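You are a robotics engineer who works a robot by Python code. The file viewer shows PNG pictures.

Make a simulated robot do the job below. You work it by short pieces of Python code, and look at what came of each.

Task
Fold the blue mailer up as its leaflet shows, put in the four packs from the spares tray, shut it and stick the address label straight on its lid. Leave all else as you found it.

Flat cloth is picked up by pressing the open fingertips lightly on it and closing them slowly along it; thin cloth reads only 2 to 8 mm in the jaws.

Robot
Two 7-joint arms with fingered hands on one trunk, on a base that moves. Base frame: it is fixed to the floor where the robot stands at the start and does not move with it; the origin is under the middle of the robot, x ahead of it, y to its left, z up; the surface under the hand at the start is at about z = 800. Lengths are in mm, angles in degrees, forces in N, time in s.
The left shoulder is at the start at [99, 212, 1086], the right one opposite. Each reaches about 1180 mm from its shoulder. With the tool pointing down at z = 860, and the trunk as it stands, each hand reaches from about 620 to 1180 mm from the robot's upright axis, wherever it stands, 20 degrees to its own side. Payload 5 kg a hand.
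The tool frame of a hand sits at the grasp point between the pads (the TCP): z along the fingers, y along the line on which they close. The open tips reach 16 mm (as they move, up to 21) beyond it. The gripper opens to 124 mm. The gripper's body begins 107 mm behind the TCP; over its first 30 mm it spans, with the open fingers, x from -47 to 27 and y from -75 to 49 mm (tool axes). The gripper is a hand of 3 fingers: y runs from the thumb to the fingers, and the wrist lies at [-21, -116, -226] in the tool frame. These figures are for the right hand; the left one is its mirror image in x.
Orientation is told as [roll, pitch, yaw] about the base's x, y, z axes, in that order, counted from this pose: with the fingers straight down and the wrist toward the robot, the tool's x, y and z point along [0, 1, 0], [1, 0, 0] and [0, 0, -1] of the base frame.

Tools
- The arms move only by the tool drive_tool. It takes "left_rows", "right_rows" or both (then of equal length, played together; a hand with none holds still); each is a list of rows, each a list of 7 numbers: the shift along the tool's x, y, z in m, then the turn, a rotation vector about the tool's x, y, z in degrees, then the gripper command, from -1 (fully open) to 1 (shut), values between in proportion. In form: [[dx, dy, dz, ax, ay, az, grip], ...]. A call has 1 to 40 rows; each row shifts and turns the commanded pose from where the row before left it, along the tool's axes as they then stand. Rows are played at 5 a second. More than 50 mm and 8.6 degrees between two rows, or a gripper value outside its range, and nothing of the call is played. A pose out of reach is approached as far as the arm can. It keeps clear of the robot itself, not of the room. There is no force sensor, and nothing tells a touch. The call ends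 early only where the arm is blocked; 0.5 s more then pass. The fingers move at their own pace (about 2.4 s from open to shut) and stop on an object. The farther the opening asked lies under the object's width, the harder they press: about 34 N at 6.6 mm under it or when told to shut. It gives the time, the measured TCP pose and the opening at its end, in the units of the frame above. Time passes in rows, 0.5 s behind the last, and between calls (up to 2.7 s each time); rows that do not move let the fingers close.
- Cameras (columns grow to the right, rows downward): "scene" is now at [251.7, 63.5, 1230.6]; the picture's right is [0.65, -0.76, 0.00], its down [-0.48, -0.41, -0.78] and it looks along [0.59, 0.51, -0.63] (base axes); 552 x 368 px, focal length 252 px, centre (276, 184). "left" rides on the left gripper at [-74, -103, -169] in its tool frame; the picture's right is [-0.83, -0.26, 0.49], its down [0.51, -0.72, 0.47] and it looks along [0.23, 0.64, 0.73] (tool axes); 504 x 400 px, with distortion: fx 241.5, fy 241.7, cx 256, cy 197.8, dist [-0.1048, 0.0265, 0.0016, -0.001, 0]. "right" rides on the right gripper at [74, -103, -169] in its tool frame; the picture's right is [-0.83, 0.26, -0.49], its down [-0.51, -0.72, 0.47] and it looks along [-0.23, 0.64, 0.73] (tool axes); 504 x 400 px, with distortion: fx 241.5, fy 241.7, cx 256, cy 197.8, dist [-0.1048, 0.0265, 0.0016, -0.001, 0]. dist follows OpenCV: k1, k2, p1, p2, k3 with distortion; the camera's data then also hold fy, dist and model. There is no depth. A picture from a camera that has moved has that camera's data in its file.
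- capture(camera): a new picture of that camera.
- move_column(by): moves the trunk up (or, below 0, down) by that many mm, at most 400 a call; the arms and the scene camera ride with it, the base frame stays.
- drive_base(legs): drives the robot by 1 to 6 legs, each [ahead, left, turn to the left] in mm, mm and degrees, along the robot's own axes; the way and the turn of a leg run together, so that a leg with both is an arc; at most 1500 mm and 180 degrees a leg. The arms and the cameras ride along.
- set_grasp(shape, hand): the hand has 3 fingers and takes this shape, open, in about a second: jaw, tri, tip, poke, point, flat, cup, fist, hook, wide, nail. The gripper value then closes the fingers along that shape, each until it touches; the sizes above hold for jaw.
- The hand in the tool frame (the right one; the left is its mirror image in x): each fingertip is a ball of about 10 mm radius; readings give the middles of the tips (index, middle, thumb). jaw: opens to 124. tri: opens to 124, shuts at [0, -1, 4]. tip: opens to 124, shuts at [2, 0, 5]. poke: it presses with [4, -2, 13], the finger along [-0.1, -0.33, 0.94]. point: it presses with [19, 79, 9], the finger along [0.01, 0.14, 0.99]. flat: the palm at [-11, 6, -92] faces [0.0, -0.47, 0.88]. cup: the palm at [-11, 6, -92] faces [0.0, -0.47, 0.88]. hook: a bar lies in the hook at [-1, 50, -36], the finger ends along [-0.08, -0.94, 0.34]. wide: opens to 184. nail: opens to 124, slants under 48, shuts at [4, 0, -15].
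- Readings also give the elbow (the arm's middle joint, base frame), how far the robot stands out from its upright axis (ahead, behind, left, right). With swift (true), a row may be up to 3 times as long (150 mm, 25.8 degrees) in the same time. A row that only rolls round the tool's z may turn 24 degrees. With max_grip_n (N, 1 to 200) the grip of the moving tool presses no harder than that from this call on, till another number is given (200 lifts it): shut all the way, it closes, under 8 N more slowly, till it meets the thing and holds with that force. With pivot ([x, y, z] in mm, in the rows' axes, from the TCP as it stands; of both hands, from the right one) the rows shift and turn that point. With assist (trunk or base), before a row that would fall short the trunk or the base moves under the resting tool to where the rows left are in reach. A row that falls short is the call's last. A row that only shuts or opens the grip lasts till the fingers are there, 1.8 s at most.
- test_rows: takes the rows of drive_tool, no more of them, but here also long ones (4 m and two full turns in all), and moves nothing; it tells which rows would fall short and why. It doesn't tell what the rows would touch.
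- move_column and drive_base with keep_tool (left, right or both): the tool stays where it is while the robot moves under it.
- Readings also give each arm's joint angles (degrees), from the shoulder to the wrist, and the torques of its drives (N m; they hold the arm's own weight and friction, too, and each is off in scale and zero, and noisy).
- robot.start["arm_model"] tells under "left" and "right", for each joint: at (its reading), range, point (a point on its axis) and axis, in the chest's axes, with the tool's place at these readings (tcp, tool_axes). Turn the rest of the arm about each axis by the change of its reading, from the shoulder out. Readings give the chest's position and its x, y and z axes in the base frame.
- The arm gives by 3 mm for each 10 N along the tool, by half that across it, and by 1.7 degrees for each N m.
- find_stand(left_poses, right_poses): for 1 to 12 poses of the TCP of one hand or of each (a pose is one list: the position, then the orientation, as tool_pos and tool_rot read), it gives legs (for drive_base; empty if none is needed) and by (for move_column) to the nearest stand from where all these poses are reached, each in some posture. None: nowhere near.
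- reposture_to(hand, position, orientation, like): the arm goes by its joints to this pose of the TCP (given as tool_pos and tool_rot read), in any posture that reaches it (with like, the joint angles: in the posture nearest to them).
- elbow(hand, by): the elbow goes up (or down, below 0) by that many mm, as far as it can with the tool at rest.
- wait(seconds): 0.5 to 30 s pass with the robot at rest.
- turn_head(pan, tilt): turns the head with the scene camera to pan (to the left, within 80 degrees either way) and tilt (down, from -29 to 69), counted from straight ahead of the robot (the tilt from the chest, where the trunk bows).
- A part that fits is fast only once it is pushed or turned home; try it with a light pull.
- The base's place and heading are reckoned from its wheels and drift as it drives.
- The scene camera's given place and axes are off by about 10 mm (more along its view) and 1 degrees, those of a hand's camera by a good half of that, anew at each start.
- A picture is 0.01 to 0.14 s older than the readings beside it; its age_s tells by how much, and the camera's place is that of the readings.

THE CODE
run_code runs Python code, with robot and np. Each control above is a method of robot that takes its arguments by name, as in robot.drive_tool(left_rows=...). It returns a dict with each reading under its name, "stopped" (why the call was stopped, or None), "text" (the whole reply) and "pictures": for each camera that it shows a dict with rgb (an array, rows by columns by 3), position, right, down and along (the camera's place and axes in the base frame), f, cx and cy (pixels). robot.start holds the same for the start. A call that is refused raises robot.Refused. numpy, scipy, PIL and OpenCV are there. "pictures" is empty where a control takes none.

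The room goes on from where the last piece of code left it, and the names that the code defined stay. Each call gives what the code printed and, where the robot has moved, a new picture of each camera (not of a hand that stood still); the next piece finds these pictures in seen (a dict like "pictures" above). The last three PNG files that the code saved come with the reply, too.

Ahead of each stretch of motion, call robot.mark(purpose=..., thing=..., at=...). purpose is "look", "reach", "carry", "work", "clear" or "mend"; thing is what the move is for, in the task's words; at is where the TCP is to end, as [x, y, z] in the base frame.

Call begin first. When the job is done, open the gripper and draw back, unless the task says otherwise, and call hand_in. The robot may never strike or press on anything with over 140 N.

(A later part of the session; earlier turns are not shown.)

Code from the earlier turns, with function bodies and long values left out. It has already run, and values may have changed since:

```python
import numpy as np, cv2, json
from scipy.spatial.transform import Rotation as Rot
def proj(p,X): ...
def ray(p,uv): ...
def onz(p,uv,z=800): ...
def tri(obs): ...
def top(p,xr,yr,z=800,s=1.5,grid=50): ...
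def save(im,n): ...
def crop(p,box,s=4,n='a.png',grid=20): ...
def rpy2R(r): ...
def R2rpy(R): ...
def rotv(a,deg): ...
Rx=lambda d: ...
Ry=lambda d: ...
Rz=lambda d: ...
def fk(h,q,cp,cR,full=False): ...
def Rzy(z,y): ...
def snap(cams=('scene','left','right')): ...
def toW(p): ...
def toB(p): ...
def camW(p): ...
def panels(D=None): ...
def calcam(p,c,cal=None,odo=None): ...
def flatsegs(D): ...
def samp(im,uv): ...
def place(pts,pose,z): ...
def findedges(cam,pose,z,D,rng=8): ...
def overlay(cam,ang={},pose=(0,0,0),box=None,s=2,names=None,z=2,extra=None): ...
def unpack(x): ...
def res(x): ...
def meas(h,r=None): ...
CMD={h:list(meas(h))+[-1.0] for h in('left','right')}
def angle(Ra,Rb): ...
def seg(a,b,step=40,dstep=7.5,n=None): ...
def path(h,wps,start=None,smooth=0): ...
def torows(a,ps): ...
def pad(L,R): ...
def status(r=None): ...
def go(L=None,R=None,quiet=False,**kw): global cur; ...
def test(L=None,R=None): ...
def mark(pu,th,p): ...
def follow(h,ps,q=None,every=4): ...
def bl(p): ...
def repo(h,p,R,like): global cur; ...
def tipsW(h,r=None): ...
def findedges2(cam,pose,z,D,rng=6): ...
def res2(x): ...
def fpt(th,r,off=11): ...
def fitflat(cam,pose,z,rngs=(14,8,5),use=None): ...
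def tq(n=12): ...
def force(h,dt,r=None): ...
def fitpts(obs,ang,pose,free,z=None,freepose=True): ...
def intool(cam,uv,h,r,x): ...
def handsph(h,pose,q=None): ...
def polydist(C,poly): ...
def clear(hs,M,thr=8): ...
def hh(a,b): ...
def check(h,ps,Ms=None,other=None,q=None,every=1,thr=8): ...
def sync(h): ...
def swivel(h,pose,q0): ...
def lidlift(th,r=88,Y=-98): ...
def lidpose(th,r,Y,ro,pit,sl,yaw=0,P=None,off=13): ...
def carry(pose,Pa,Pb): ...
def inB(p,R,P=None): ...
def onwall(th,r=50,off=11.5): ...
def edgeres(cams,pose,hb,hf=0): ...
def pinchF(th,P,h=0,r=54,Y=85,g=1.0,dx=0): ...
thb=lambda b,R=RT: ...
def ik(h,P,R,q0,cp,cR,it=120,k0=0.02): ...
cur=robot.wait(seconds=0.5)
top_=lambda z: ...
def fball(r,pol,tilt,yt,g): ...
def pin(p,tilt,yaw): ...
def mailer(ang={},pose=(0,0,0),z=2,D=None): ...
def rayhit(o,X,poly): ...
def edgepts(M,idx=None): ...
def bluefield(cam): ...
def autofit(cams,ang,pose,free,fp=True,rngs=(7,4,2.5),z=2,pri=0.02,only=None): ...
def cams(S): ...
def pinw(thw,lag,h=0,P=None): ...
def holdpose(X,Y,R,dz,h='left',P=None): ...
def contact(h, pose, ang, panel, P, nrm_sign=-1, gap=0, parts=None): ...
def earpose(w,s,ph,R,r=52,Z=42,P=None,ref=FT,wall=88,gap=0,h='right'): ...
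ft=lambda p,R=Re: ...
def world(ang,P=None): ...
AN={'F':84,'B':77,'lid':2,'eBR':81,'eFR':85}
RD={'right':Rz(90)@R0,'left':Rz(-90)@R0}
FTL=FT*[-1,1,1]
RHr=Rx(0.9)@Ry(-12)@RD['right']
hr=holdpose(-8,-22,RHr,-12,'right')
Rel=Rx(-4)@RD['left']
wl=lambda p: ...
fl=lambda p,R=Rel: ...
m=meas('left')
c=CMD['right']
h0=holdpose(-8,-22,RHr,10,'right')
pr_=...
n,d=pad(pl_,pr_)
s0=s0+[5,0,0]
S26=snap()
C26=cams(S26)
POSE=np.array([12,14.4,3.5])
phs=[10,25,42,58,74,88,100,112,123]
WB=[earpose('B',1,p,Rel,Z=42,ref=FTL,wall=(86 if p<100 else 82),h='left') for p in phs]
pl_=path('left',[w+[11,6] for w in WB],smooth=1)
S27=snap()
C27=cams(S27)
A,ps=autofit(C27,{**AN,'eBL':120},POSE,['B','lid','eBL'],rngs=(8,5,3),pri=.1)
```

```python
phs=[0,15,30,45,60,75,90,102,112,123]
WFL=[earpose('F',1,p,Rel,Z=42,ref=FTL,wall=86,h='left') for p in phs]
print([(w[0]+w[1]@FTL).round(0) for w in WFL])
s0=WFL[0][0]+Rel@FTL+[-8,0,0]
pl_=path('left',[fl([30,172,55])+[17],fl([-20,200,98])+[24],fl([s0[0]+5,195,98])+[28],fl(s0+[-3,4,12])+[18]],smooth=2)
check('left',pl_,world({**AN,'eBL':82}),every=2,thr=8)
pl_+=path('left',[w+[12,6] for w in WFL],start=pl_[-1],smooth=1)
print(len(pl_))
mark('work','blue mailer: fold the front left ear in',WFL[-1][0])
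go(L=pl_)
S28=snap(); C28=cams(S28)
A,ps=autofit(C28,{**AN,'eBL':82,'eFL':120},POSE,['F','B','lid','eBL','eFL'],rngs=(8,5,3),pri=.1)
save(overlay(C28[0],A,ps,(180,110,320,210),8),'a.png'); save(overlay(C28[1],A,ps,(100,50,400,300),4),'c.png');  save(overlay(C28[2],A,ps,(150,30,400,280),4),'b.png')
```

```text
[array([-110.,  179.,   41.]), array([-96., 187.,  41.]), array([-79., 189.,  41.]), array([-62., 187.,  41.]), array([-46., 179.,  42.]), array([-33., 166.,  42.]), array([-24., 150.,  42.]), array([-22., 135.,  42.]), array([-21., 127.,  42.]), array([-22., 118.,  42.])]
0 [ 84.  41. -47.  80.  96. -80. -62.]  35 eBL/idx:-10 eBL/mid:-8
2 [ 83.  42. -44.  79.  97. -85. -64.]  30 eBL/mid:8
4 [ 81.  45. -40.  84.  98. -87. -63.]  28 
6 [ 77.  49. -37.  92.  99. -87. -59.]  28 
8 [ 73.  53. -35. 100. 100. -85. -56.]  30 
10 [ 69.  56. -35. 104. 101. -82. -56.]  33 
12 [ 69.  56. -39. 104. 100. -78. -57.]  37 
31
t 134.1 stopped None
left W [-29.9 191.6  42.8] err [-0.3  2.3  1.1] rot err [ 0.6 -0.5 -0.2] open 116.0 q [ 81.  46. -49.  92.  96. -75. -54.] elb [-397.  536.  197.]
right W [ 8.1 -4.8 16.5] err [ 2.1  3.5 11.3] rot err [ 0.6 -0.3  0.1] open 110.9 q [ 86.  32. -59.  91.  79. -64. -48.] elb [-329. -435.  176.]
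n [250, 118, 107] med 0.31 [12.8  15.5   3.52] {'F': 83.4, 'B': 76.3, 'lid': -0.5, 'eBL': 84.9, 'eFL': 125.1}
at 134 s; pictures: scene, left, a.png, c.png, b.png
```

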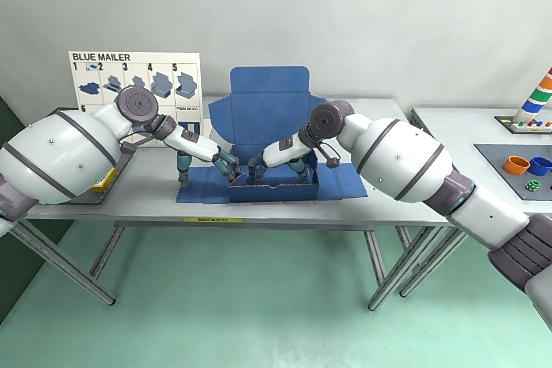

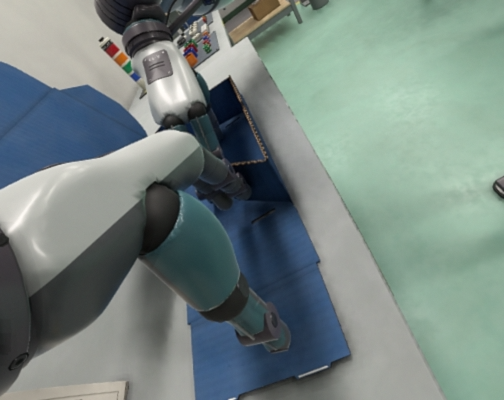

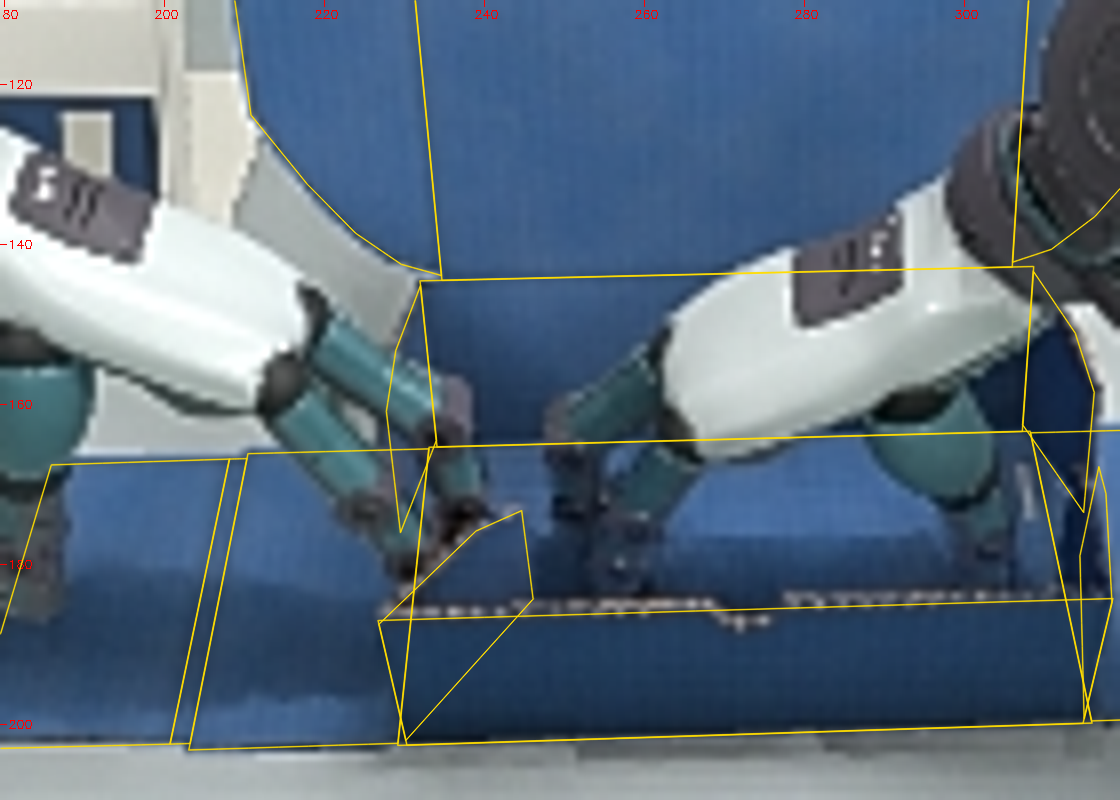

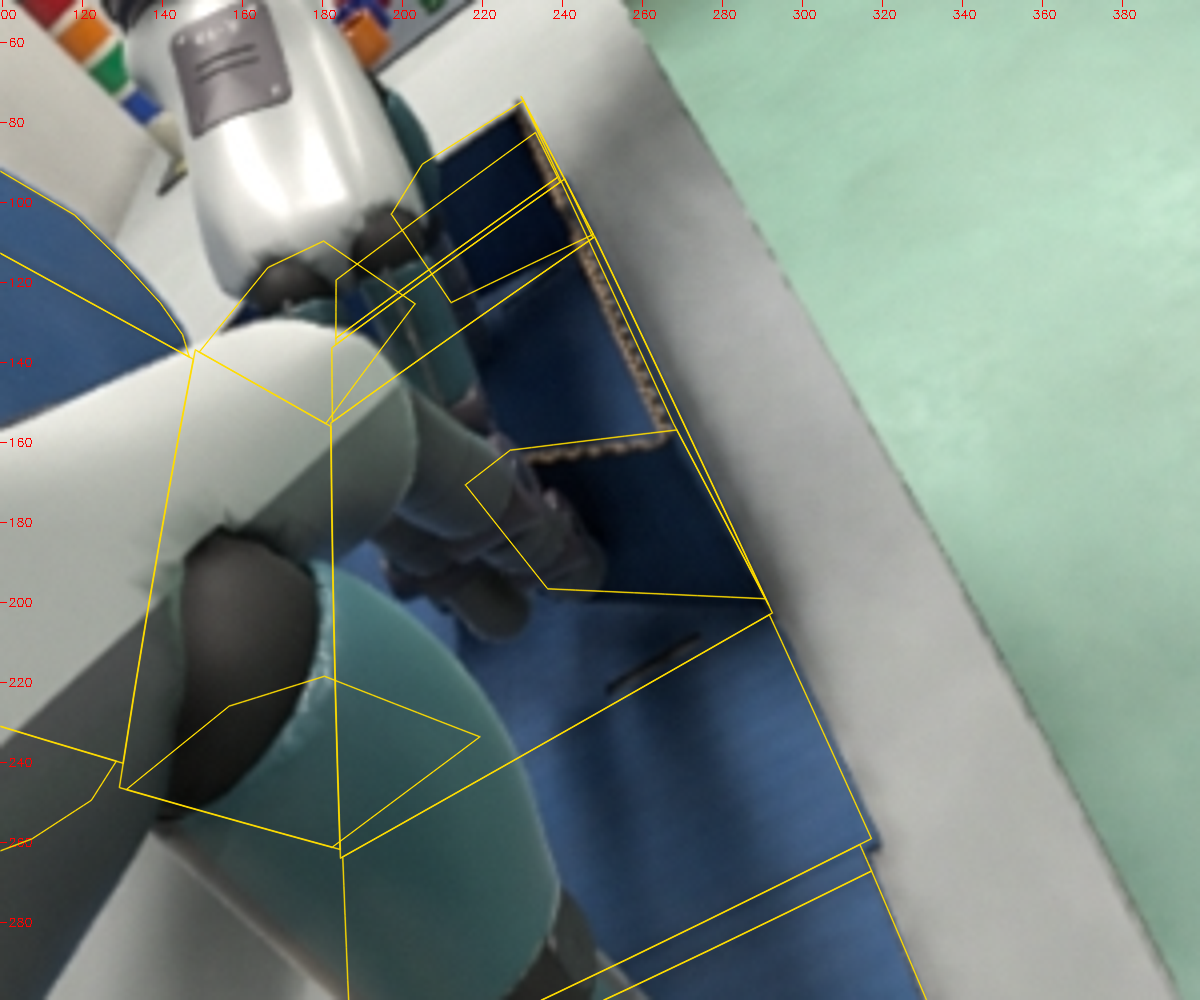

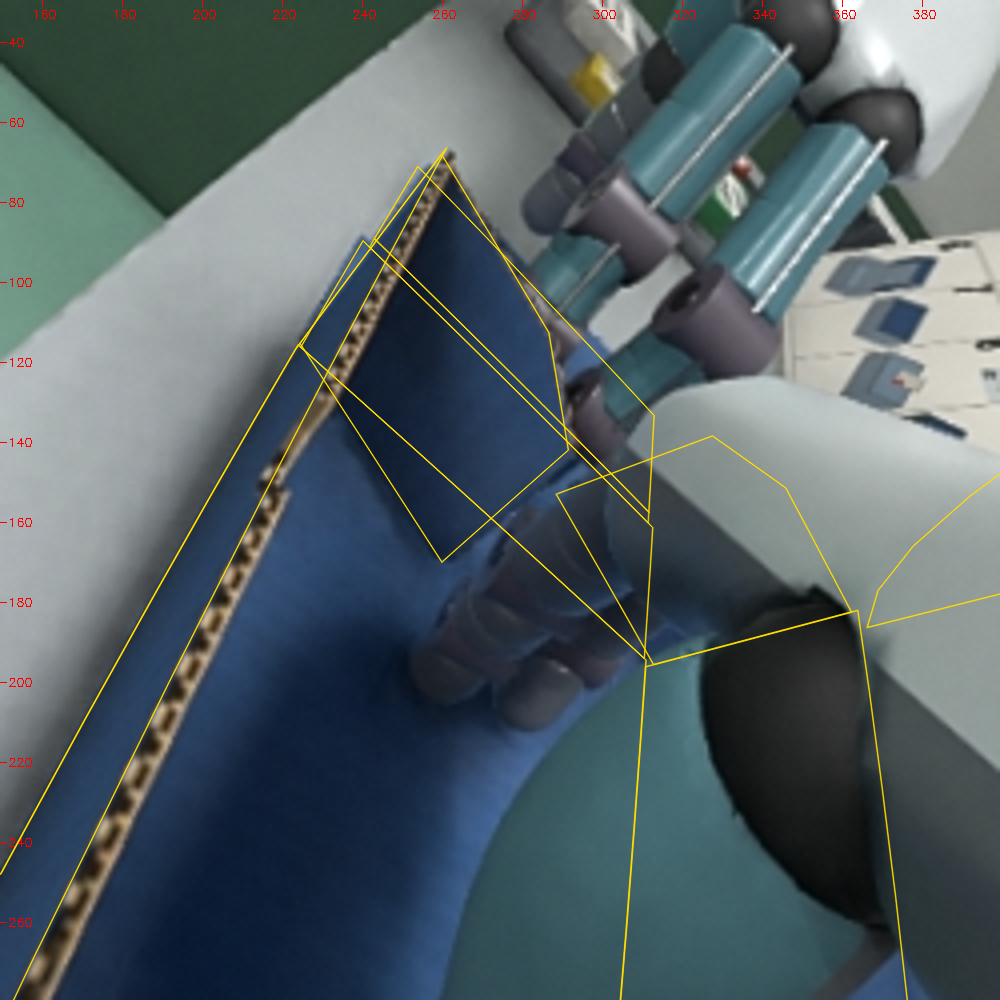

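```python
POSE=np.array([12.8,15.2,3.5]); AN.update(F=84.5,B=77,lid=0,eBL=83,eFL=84)
P2=np.array([-76,14,0.])
Rp=Ry(6)@Rz(-3)@RD['right']
def rp(X,Y,R,dz,P): return holdpose(X,Y,R,dz,'right',P)
RH2=Rx(0.3)@Ry(-8)@RD['right']
pr_=[list(CMD['right'])]*4+path('right',[rp(-10,-22,RHr,5,POSE)+[6],rp(-58,-22,Rp,5,POSE)+[12,5],rp(-64,-22,Rp,5,(POSE*.6+P2*.4))+[11],rp(-64,-22,Rp,5,P2)+[11]],smooth=1)
pr_+=[pr_[-1]]+path('right',[rp(-14,4,RH2,6,P2)+[14,5],rp(-14,4,RH2,-14,P2)+[6]],start=pr_[-1],smooth=1)
MID={'left':np.array([15,71.6,4.8]),'right':np.array([-16,71.6,4.8])}
def mp(h,p,R,g=-1.0): return [np.array(p,float)-R@MID[h],R,g]
RS=Ry(-55)@RD['left']
pl_=path('left',[fl([-25,175,52])+[17],mp('left',[-110,225,75],Ry(-25)@Rel)+[28,6],mp('left',[-190,250,35],RS)+[26,6],mp('left',[-185,252,-25],RS)+[20]],smooth=2)
n,d=pad(pl_,pr_); print(n,len(pl_))
Ps=[POSE if i<11 else P2 for i in range(n)]
check('left',d['left'],[world(AN,P) for P in Ps],[handsph('right',p) for p in d['right']],every=3,thr=12)
print(clear(handsph('right',rp(-64,-22,Rp,5,P2)),world(AN,P2),8),'|',clear(handsph('right',pr_[-1]),world({**AN,'oL':97},P2),20))
test(L=pl_,R=pr_)
```

```text
31 19
0 [ 81.  46. -49.  90.  98. -76. -56.]  39 eFL/idx:-11 eFL/mid:-3 | hands mid/mid:41
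3 [ 79.  49. -45.  91.  99. -79. -62.]  36  | hands mid/mid:83
6 [ 66.  58. -34. 106.  96. -69. -66.]  38  | hands mid/mid:131
9 [ 42.  65. -15. 119.  90. -56. -73.]  25  | hands mid/idx:173
12 [ 14.  65.   2. 128.  82. -40. -82.]  16  | hands mid/idx:188
15 [ -0.  63.   8. 130.  79. -27. -92.]  14  | hands mid/idx:190
18 [  2.  64.   0. 126.  81. -21. -97.]  18  | hands mid/idx:179
21 [  2.  64.   0. 126.  81. -21. -97.]  18  | hands mid/idx:172
24 [  2.  64.   0. 126.  81. -21. -97.]  18  | hands mid/idx:168
27 [  2.  64.   0. 126.  81. -21. -97.]  18  | hands mid/idx:167
30 [  2.  64.   0. 126.  81. -21. -97.]  18  | hands mid/idx:165
base/idx:7 base/mid:3 base/thb:7 F/idx:-0 F/thb:1 table/mid:7 | base/idx:-8 base/mid:-10 base/thb:-11 table/idx:-12
31 rows: every row is in reach
left fingertips at the last pose, as now bent (base frame): [[356.0, 291.0, 757.0], [370.0, 295.0, 776.0], [312.0, 427.0, 766.0]]
right fingertips at the last pose, as now bent (base frame): [[507.0, 164.0, 798.0], [528.0, 177.0, 802.0], [558.0, 36.0, 802.0]]
at 136 s; pictures: scene
```

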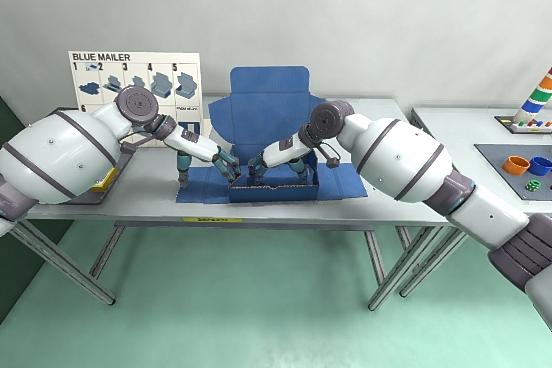

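```python
mark('carry','blue mailer: draw it to the table edge',pr_[-1][0])
go(L=pl_,R=pr_)
S29=snap(); C29=cams(S29)
A,ps=autofit(C29,AN,P2,['F','B','lid','eBL','eFL','eBR','eFR'],rngs=(10,6,4,3),pri=.1)
save(overlay(C29[0],A,ps,(150,70,410,250),5),'a.png'); save(overlay(C29[1],A,ps,None,2),'c.png')
print(tipsW('left'),tipsW('right'))
```

```text
t 143.8 stopped None
left W [-197.6  323.7  -33.5] err [-0.1  0.1  1. ] rot err [ 0.7 -0.3 -0.2] open 114.8 q [  2.  65.  -0. 126.  80. -20. -96.] elb [-746.  646.  205.]
right W [-88.8  19.6  13.5] err [ 1.2  1.6 10.2] rot err [ 1.3 -0.6 -0.1] open 118.5 q [ 82.  35. -61. 104.  76. -65. -36.] elb [-351. -460.  161.]
n [241, 42, 82] med 0.47 [-70.59  12.99   0.32] {'F': 79.2, 'B': 81.5, 'lid': -3.5, 'eBL': 80.5, 'eFL': 86.1, 'eBR': 81.0, 'eFR': 72.4}
[[-198.67  252.91  -43.56]
 [-184.9   251.12  -24.05]
 [-196.    395.79  -33.59]] [[-95.61  88.02  10.22]
 [-72.04  89.28  13.62]
 [-87.81 -53.66  10.61]]
at 144 s; pictures: scene, right, left, a.png, c.png
```

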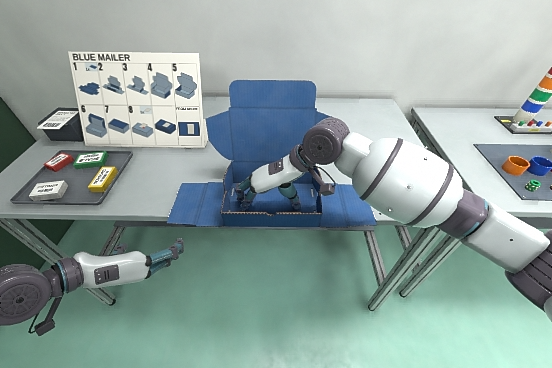

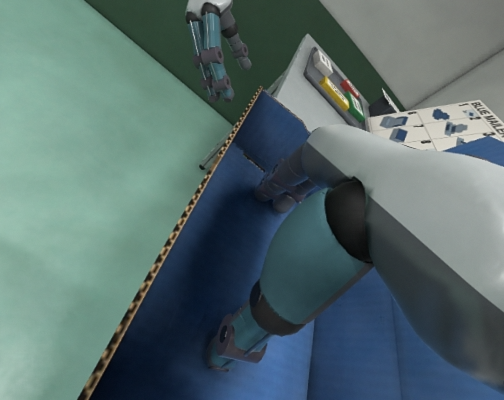

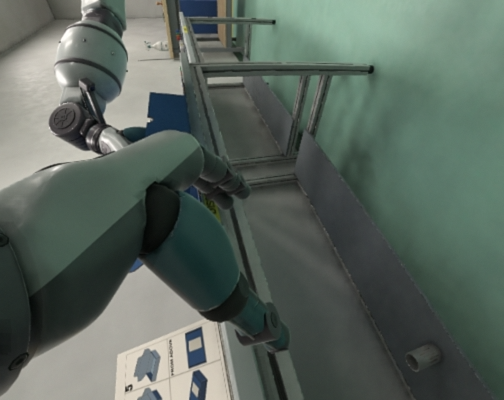

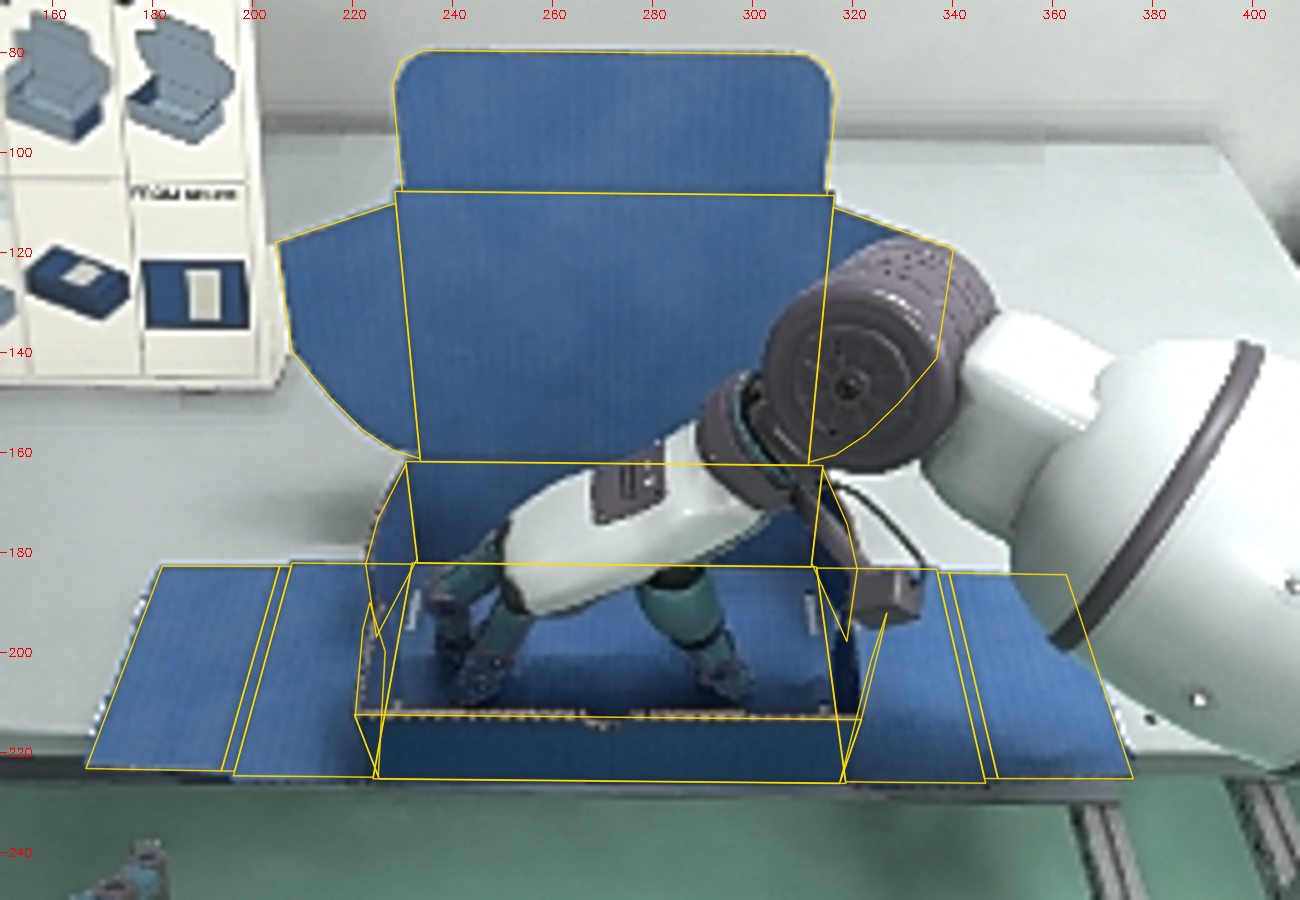

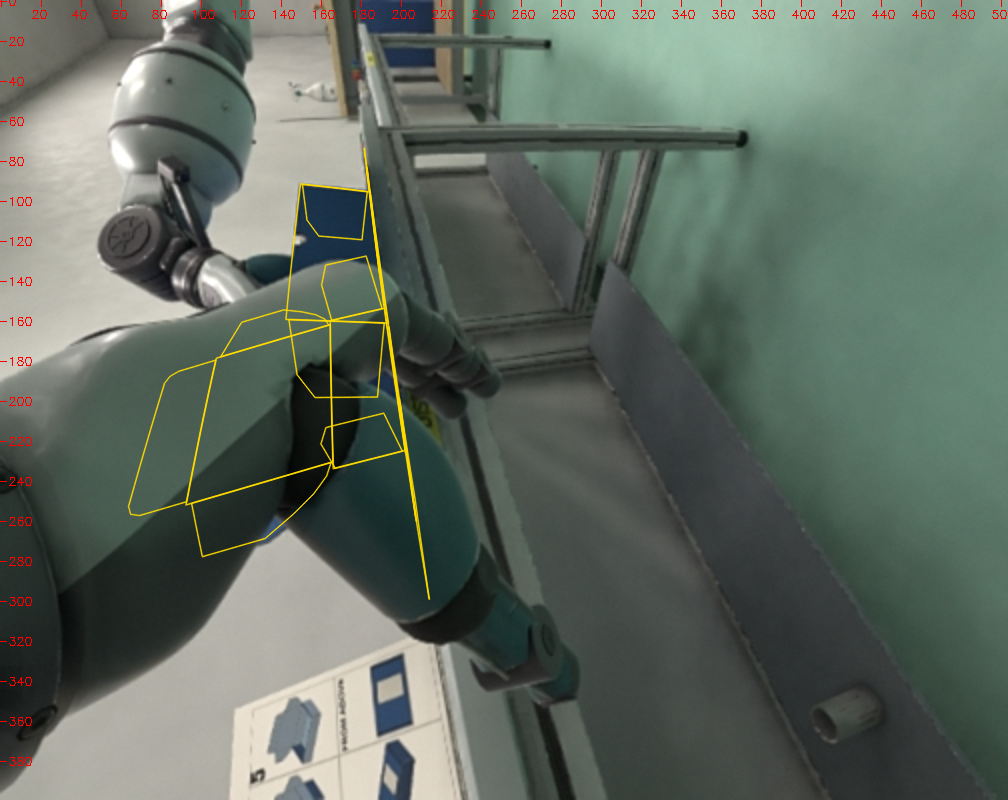

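```python
POSE=np.array([-70.6,13,0.3]); AN.update(F=79,B=80,lid=-2,eFR=83,eBL=82)
def sidelift(h,P):
    s=1 if h=='left' else -1; out=[]
    for X,ps_,r,ln,stp in[(-139,-11,117,55,16),(-138,-1,115,55,9),(-136,6,115,55,8),(-124,15,115,55,12),(-116,28,114,54,16),(-112,42,113,51,18),(-108,56,112,47,18),(-104,68,112,43,16)]:
        t=np.radians(ps_); Y=P[1]+s*(123+r*np.cos(t))+np.radians(P[2])*(X-P[0]); out.append(mp(h,[X,Y,2+r*np.sin(t)],Ry(-ln)@RD[h])+[stp])
    return out
W=sidelift('left',POSE)
e=mp('left',[-100,POSE[1]+145,112],Ry(-40)@RD['left']); e=contact('left',e,{'oL':88},'iL',POSE); print(e[0]+e[1]@MID['left'])
hrs=handsph('right',list(meas('right'))+[-1])
check('left',[w[:3] for w in W]+[e],[world({**AN,'oL':a}) for a in(0,6,14,24,37,51,65,77,88)],hrs,thr=8)
pl_=path('left',W+[e+[10]],smooth=1)
pr_=path('right',[(CMD['right'][0]+[0,0,-4],None,-1,2)])
mark('work','blue mailer: fold the left side wall up',e[0])
go(L=pl_,R=pr_)
S30=snap(); C30=cams(S30)
A,ps=autofit(C30,{**AN,'oL':86},POSE,['F','B','lid','oL','iL'],rngs=(10,6,4,3),pri=.1)
save(overlay(C30[0],A,ps,(150,70,410,250),5),'a.png'); save(overlay(C30[1],A,ps,None,2),'c.png'); save(overlay(C30[2],A,ps,None,2),'b.png')
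```

```text
[-100.01  159.66  111.94]
0 [ 15.  66.  -9. 121.  82. -21. -95.]  23 iL/mid:-2 | hands mid/idx:144
1 [ 14.  66.  -6. 123.  81. -24. -93.]  21 iL/mid:-7 | hands mid/idx:142
2 [ 14.  66.  -4. 124.  80. -25. -92.]  20 iL/mid:-9 table/mid:5 | hands mid/idx:142
3 [ 17.  66.  -5. 124.  79. -27. -89.]  20 iL/mid:-11 table/thb:10 | hands mid/mid:135
4 [ 22.  66.  -6. 125.  77. -31. -83.]  19 iL/mid:-12 | hands mid/mid:122
5 [ 28.  66.  -9. 127.  75. -36. -76.]  17 iL/mid:-14 | hands mid/mid:107
6 [ 37.  66. -15. 127.  74. -43. -69.]  17 iL/mid:-14 | hands mid/mid:89
7 [ 46.  64. -21. 127.  73. -48. -63.]  17 iL/mid:-11 | hands mid/mid:72
8 [ 52.  63. -26. 127.  73. -52. -59.]  17 iL/mid:-0 | hands mid/mid:59
t 149.4 stopped None
left W [-115.7  231.9  108.2] err [-1.1  0.6  2.2] rot err [ 0.7 -0.6 -0.1] open 114.8 q [ 48.  58. -19. 127.  71. -57. -62.] elb [-571.  612.  160.]
right W [-89.   19.2  14. ] err [ 1.   1.2 14.7] rot err [ 0.8 -0.3  0.5] open 112.8 q [ 83.  35. -61. 104.  76. -65. -36.] elb [-350. -457.  166.]
n [256, 152, 110] med 0.5 [-71.63  12.88   0.24] {'F': 80.5, 'B': 90.6, 'lid': -20.4, 'oL': 84.2, 'iL': 14.4}
at 150 s; pictures: scene, right, left, a.png, c.png, b.png
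```

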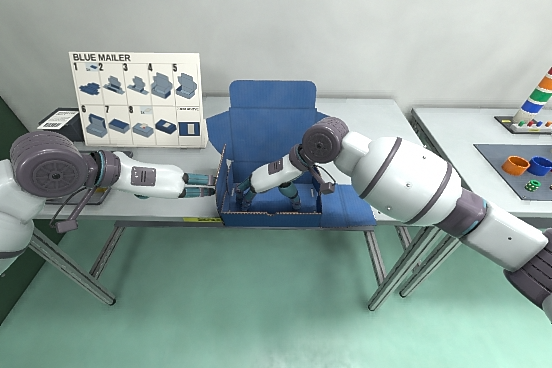

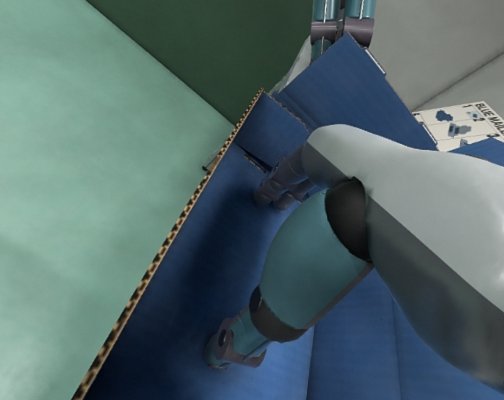

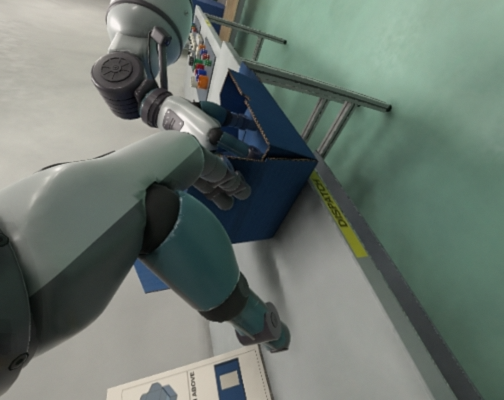

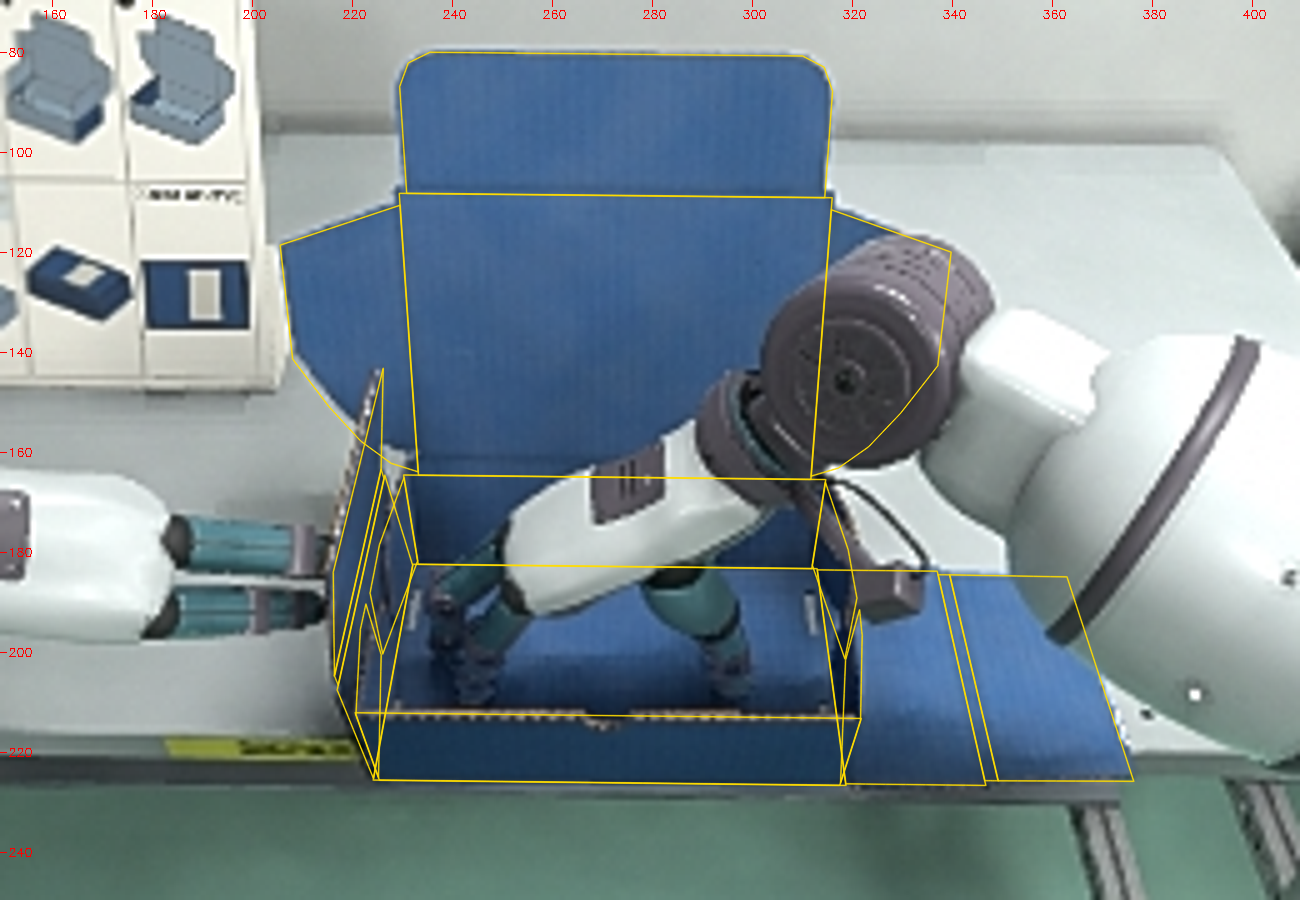

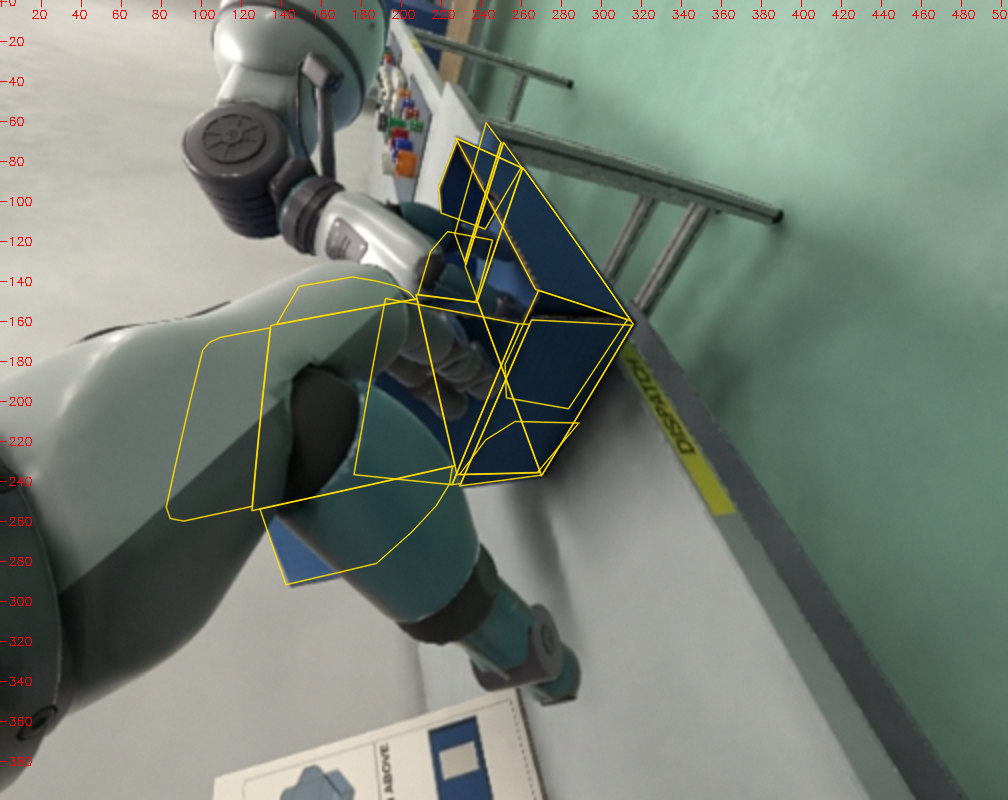

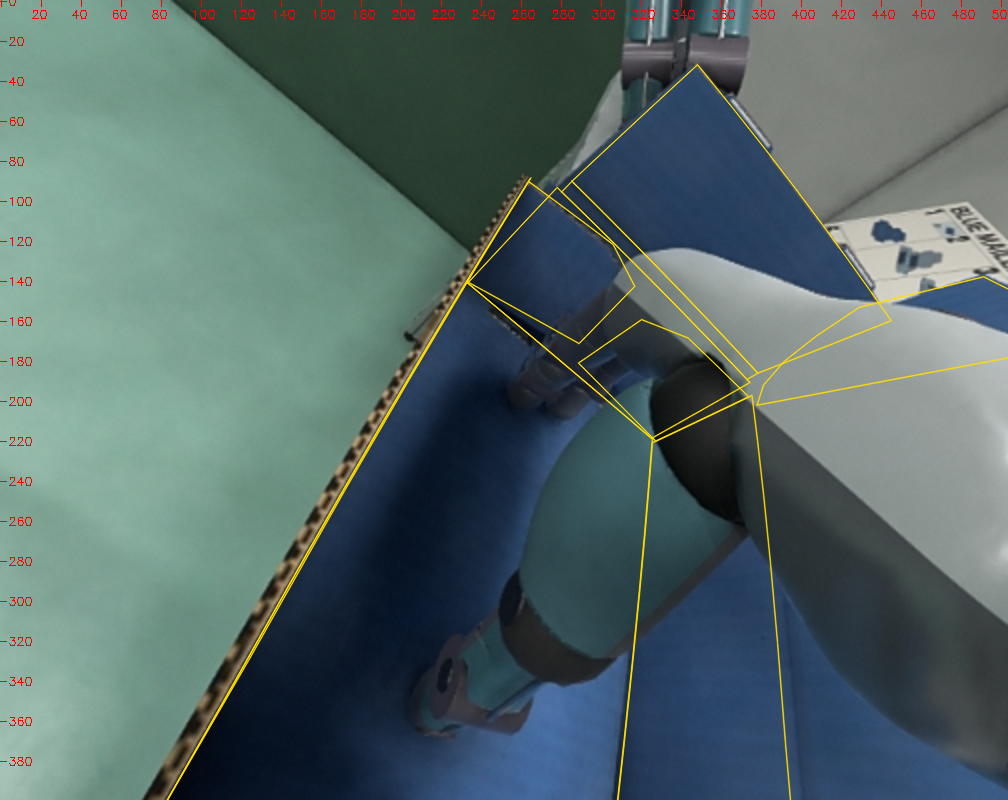

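```python
POSE=np.array([-71,13,0.3]); AN.update(F=80,B=79,lid=-1,oL=58,iL=5)
g60=1-60/62
RHl=Ry(-6)@RD['left']
hl0=inB([-14,58,21],RHl)+[g60]
pl_=path('left',[mp('left',[-105,215,135],Ry(-36)@RD['left'])+[16],mp('left',[-100,205,195],Ry(-24)@RD['left'],-.5)+[22,6],(hl0[0]+[0,75,165],Ry(-12)@RD['left'],g60,28,6),(hl0[0]+[0,5,125],RHl,g60,26),(hl0[0]+[0,0,10],RHl,g60,24),(hl0[0]+[0,0,-15],RHl,g60,6)],smooth=2)
RSr=Ry(-55)@RD['right']; m=meas('right')
pr_=[list(CMD['right'])]*4+path('right',[(m[0]+[0,0,25],None,-1,14),(m[0]+[0,-25,105],Ry(-12)@RD['right'],-1,26),mp('right',[-120,-170,110],Ry(-30)@RD['right'])+[34,6],mp('right',[-190,-222,35],RSr)+[26,6],mp('right',[-180,-226,-25],RSr)+[20]],smooth=2)
n,d=pad(pl_,pr_); print(n,len(pl_),len(pr_))
check('left',d['left'],world({**AN,'oL':62}),[handsph('right',p) for p in d['right']],every=3,thr=14)
check('right',d['right'],world(AN),every=3,thr=14)
test(L=pl_,R=pr_)
```

```text
28 26 28
0 [ 51.  63. -22. 126.  76. -54. -61.]  18 iL/idx:-4 iL/mid:7 | hands idx/mid:81
3 [ 49.  63. -15. 124.  84. -61. -64.]  20 iL/idx:0 iL/mid:-4 | hands idx/mid:122
6 [ 64.  58. -19. 119.  89. -77. -56.]  25  | hands idx/mid:129
9 [ 76.  50. -31. 115.  88. -82. -47.]  29  | hands mid/mid:62
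12 [ 82.  43. -39. 110.  86. -84. -40.]  31  | hands idx/mid:46
15 [ 84.  41. -47. 108.  86. -81. -37.]  34  | hands idx/mid:84
18 [ 84.  42. -55. 106.  85. -72. -39.]  38 eFL/thb:14 | hands idx/mid:155
21 [ 84.  43. -61. 105.  85. -66. -42.]  39 base/idx:8 base/mid:10 base/thb:10 eFL/thb:-3 table/idx:11 | hands idx/mid:202
24 [ 84.  44. -63. 104.  85. -64. -42.]  40 base/idx:-8 base/mid:-6 base/thb:-6 eFL/thb:-8 oL/thb:12 table/idx:-5 | hands idx/mid:232
27 [ 84.  44. -63. 104.  85. -64. -43.]  40 base/idx:-10 base/mid:-11 base/thb:-11 eFL/thb:-8 oL/thb:9 table/idx:-10 | hands idx/mid:239
0 [ 92.  37. -75. 104.  80. -56. -34.]  40 base/idx:-4 base/mid:-6 base/thb:-7 table/idx:-16
3 [ 92.  37. -75. 104.  80. -56. -34.]  40 base/idx:-4 base/mid:-6 base/thb:-7 table/idx:-16
6 [ 91.  37. -70. 106.  80. -61. -32.]  38 
9 [ 90.  38. -62. 109.  79. -67. -32.]  35 
12 [ 86.  46. -56. 116.  79. -67. -35.]  28 
15 [ 76.  56. -47. 122.  79. -63. -44.]  22 
18 [ 57.  65. -30. 126.  80. -56. -56.]  18 
21 [ 24.  69.  -9. 132.  72. -38. -68.]  12 
24 [  5.  68.  -1. 131.  69. -22. -80.]  13 
27 [ 10.  69. -10. 127.  69. -16. -83.]  17 
28 rows: every row is in reach
left fingertips at the last pose, as now bent (base frame): [[538.0, 86.0, 800.0], [561.0, 93.0, 802.0], [499.0, 224.0, 804.0]]
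right fingertips at the last pose, as now bent (base frame): [[518.0, -164.0, 755.0], [530.0, -155.0, 776.0], [566.0, -297.0, 765.0]]
at 152 s; pictures: scene
```

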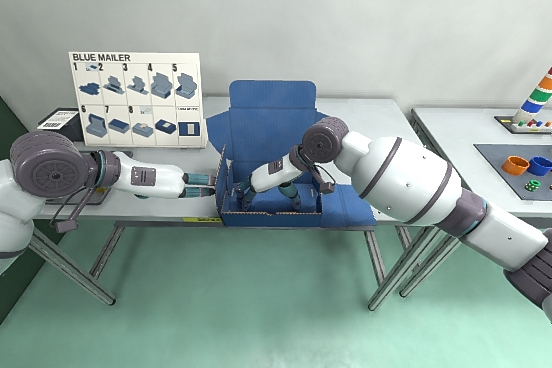

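```python
g24=1-24/62
hl0=inB([-14,50,22],RHl)+[g24]
pl_=path('left',[mp('left',[-105,225,135],Ry(-36)@RD['left'])+[16],mp('left',[-100,212,200],Ry(-24)@RD['left'],-.3)+[22,6],(hl0[0]+[0,80,168],Ry(-12)@RD['left'],g24,28,6),(hl0[0]+[0,5,125],RHl,g24,26),(hl0[0]+[0,0,10],RHl,g24,24),(hl0[0]+[0,0,-15],RHl,g24,6)],smooth=2)
n,d=pad(pl_,pr_)
check('left',d['left'],world({**AN,'oL':62}),[handsph('right',p) for p in d['right']],every=3,thr=10)
mark('reach','blue mailer: right side wall',pr_[-1][0])
go(L=pl_,R=pr_)
S31=snap(); C31=cams(S31)
A,ps=autofit(C31,AN,POSE,['F','B','oL','iL','eBR','eFR'],rngs=(10,6,4,3),pri=.1)
save(overlay(C31[0],A,ps,(150,70,410,250),5),'a.png'); save(overlay(C31[1],A,ps,None,2),'c.png')
print(tipsW('left'),cur['left_fingertips'])
```

```text
0 [ 51.  63. -23. 126.  76. -53. -61.]  18 iL/idx:-4 iL/mid:7 | hands idx/mid:80
3 [ 47.  64. -14. 124.  83. -58. -66.]  20 iL/idx:4 iL/mid:-2 | hands idx/mid:119
6 [ 55.  61. -14. 121.  88. -70. -62.]  23  | hands mid/mid:134
9 [ 67.  56. -21. 117.  89. -81. -54.]  27  | hands mid/mid:119
12 [ 77.  49. -31. 114.  87. -83. -46.]  30  | hands mid/mid:115
15 [ 82.  43. -39. 110.  86. -84. -40.]  31  | hands idx/mid:142
18 [ 85.  40. -47. 108.  86. -81. -37.]  34  | hands idx/mid:171
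21 [ 85.  42. -55. 106.  85. -72. -39.]  38  | hands idx/mid:208
24 [ 85.  43. -61. 105.  85. -66. -41.]  39 base/idx:9 table/idx:12 | hands idx/mid:235
27 [ 85.  43. -63. 104.  85. -64. -42.]  40 base/idx:-7 base/mid:-5 base/thb:-6 eFL/thb:8 table/idx:-4 | hands idx/mid:241
28 [ 85.  43. -64. 104.  85. -64. -42.]  40 base/idx:-11 base/mid:-10 base/thb:-11 eFL/thb:6 table/idx:-9 | hands idx/mid:240
t 159.2 stopped None
left W [-84.2  60.   18.8] err [ 1.  -2.9 11.8] rot err [-0.4 -0.5  0.1] open 23.8 q [ 71.  35. -43. 104.  75. -78. -44.] elb [-398.  466.  111.]
right W [-194.5 -297.7  -35.1] err [-1.4 -0.1  0.3] rot err [-0.   0.2  0.2] open 117.7 q [ 34.  82. -42. 126.  12.  -5. -19.] elb [-657. -681.  310.]
n [289, 160, 50] med 0.49 [-72.64  10.68   0.97] {'F': 82.6, 'B': 78.4, 'oL': 55.8, 'iL': 8.5, 'eBR': 81.4, 'eFR': 85.5}
[[-92.31  42.45  15.08]
 [-67.91  39.9   16.57]
 [-83.52  73.58  17.68]] [[-8.5, 17.5, 2.9], [15.9, 20.1, 4.2], [0.6, -13.6, 1.1]]
at 159 s; pictures: scene, right, left, a.png, c.png
```

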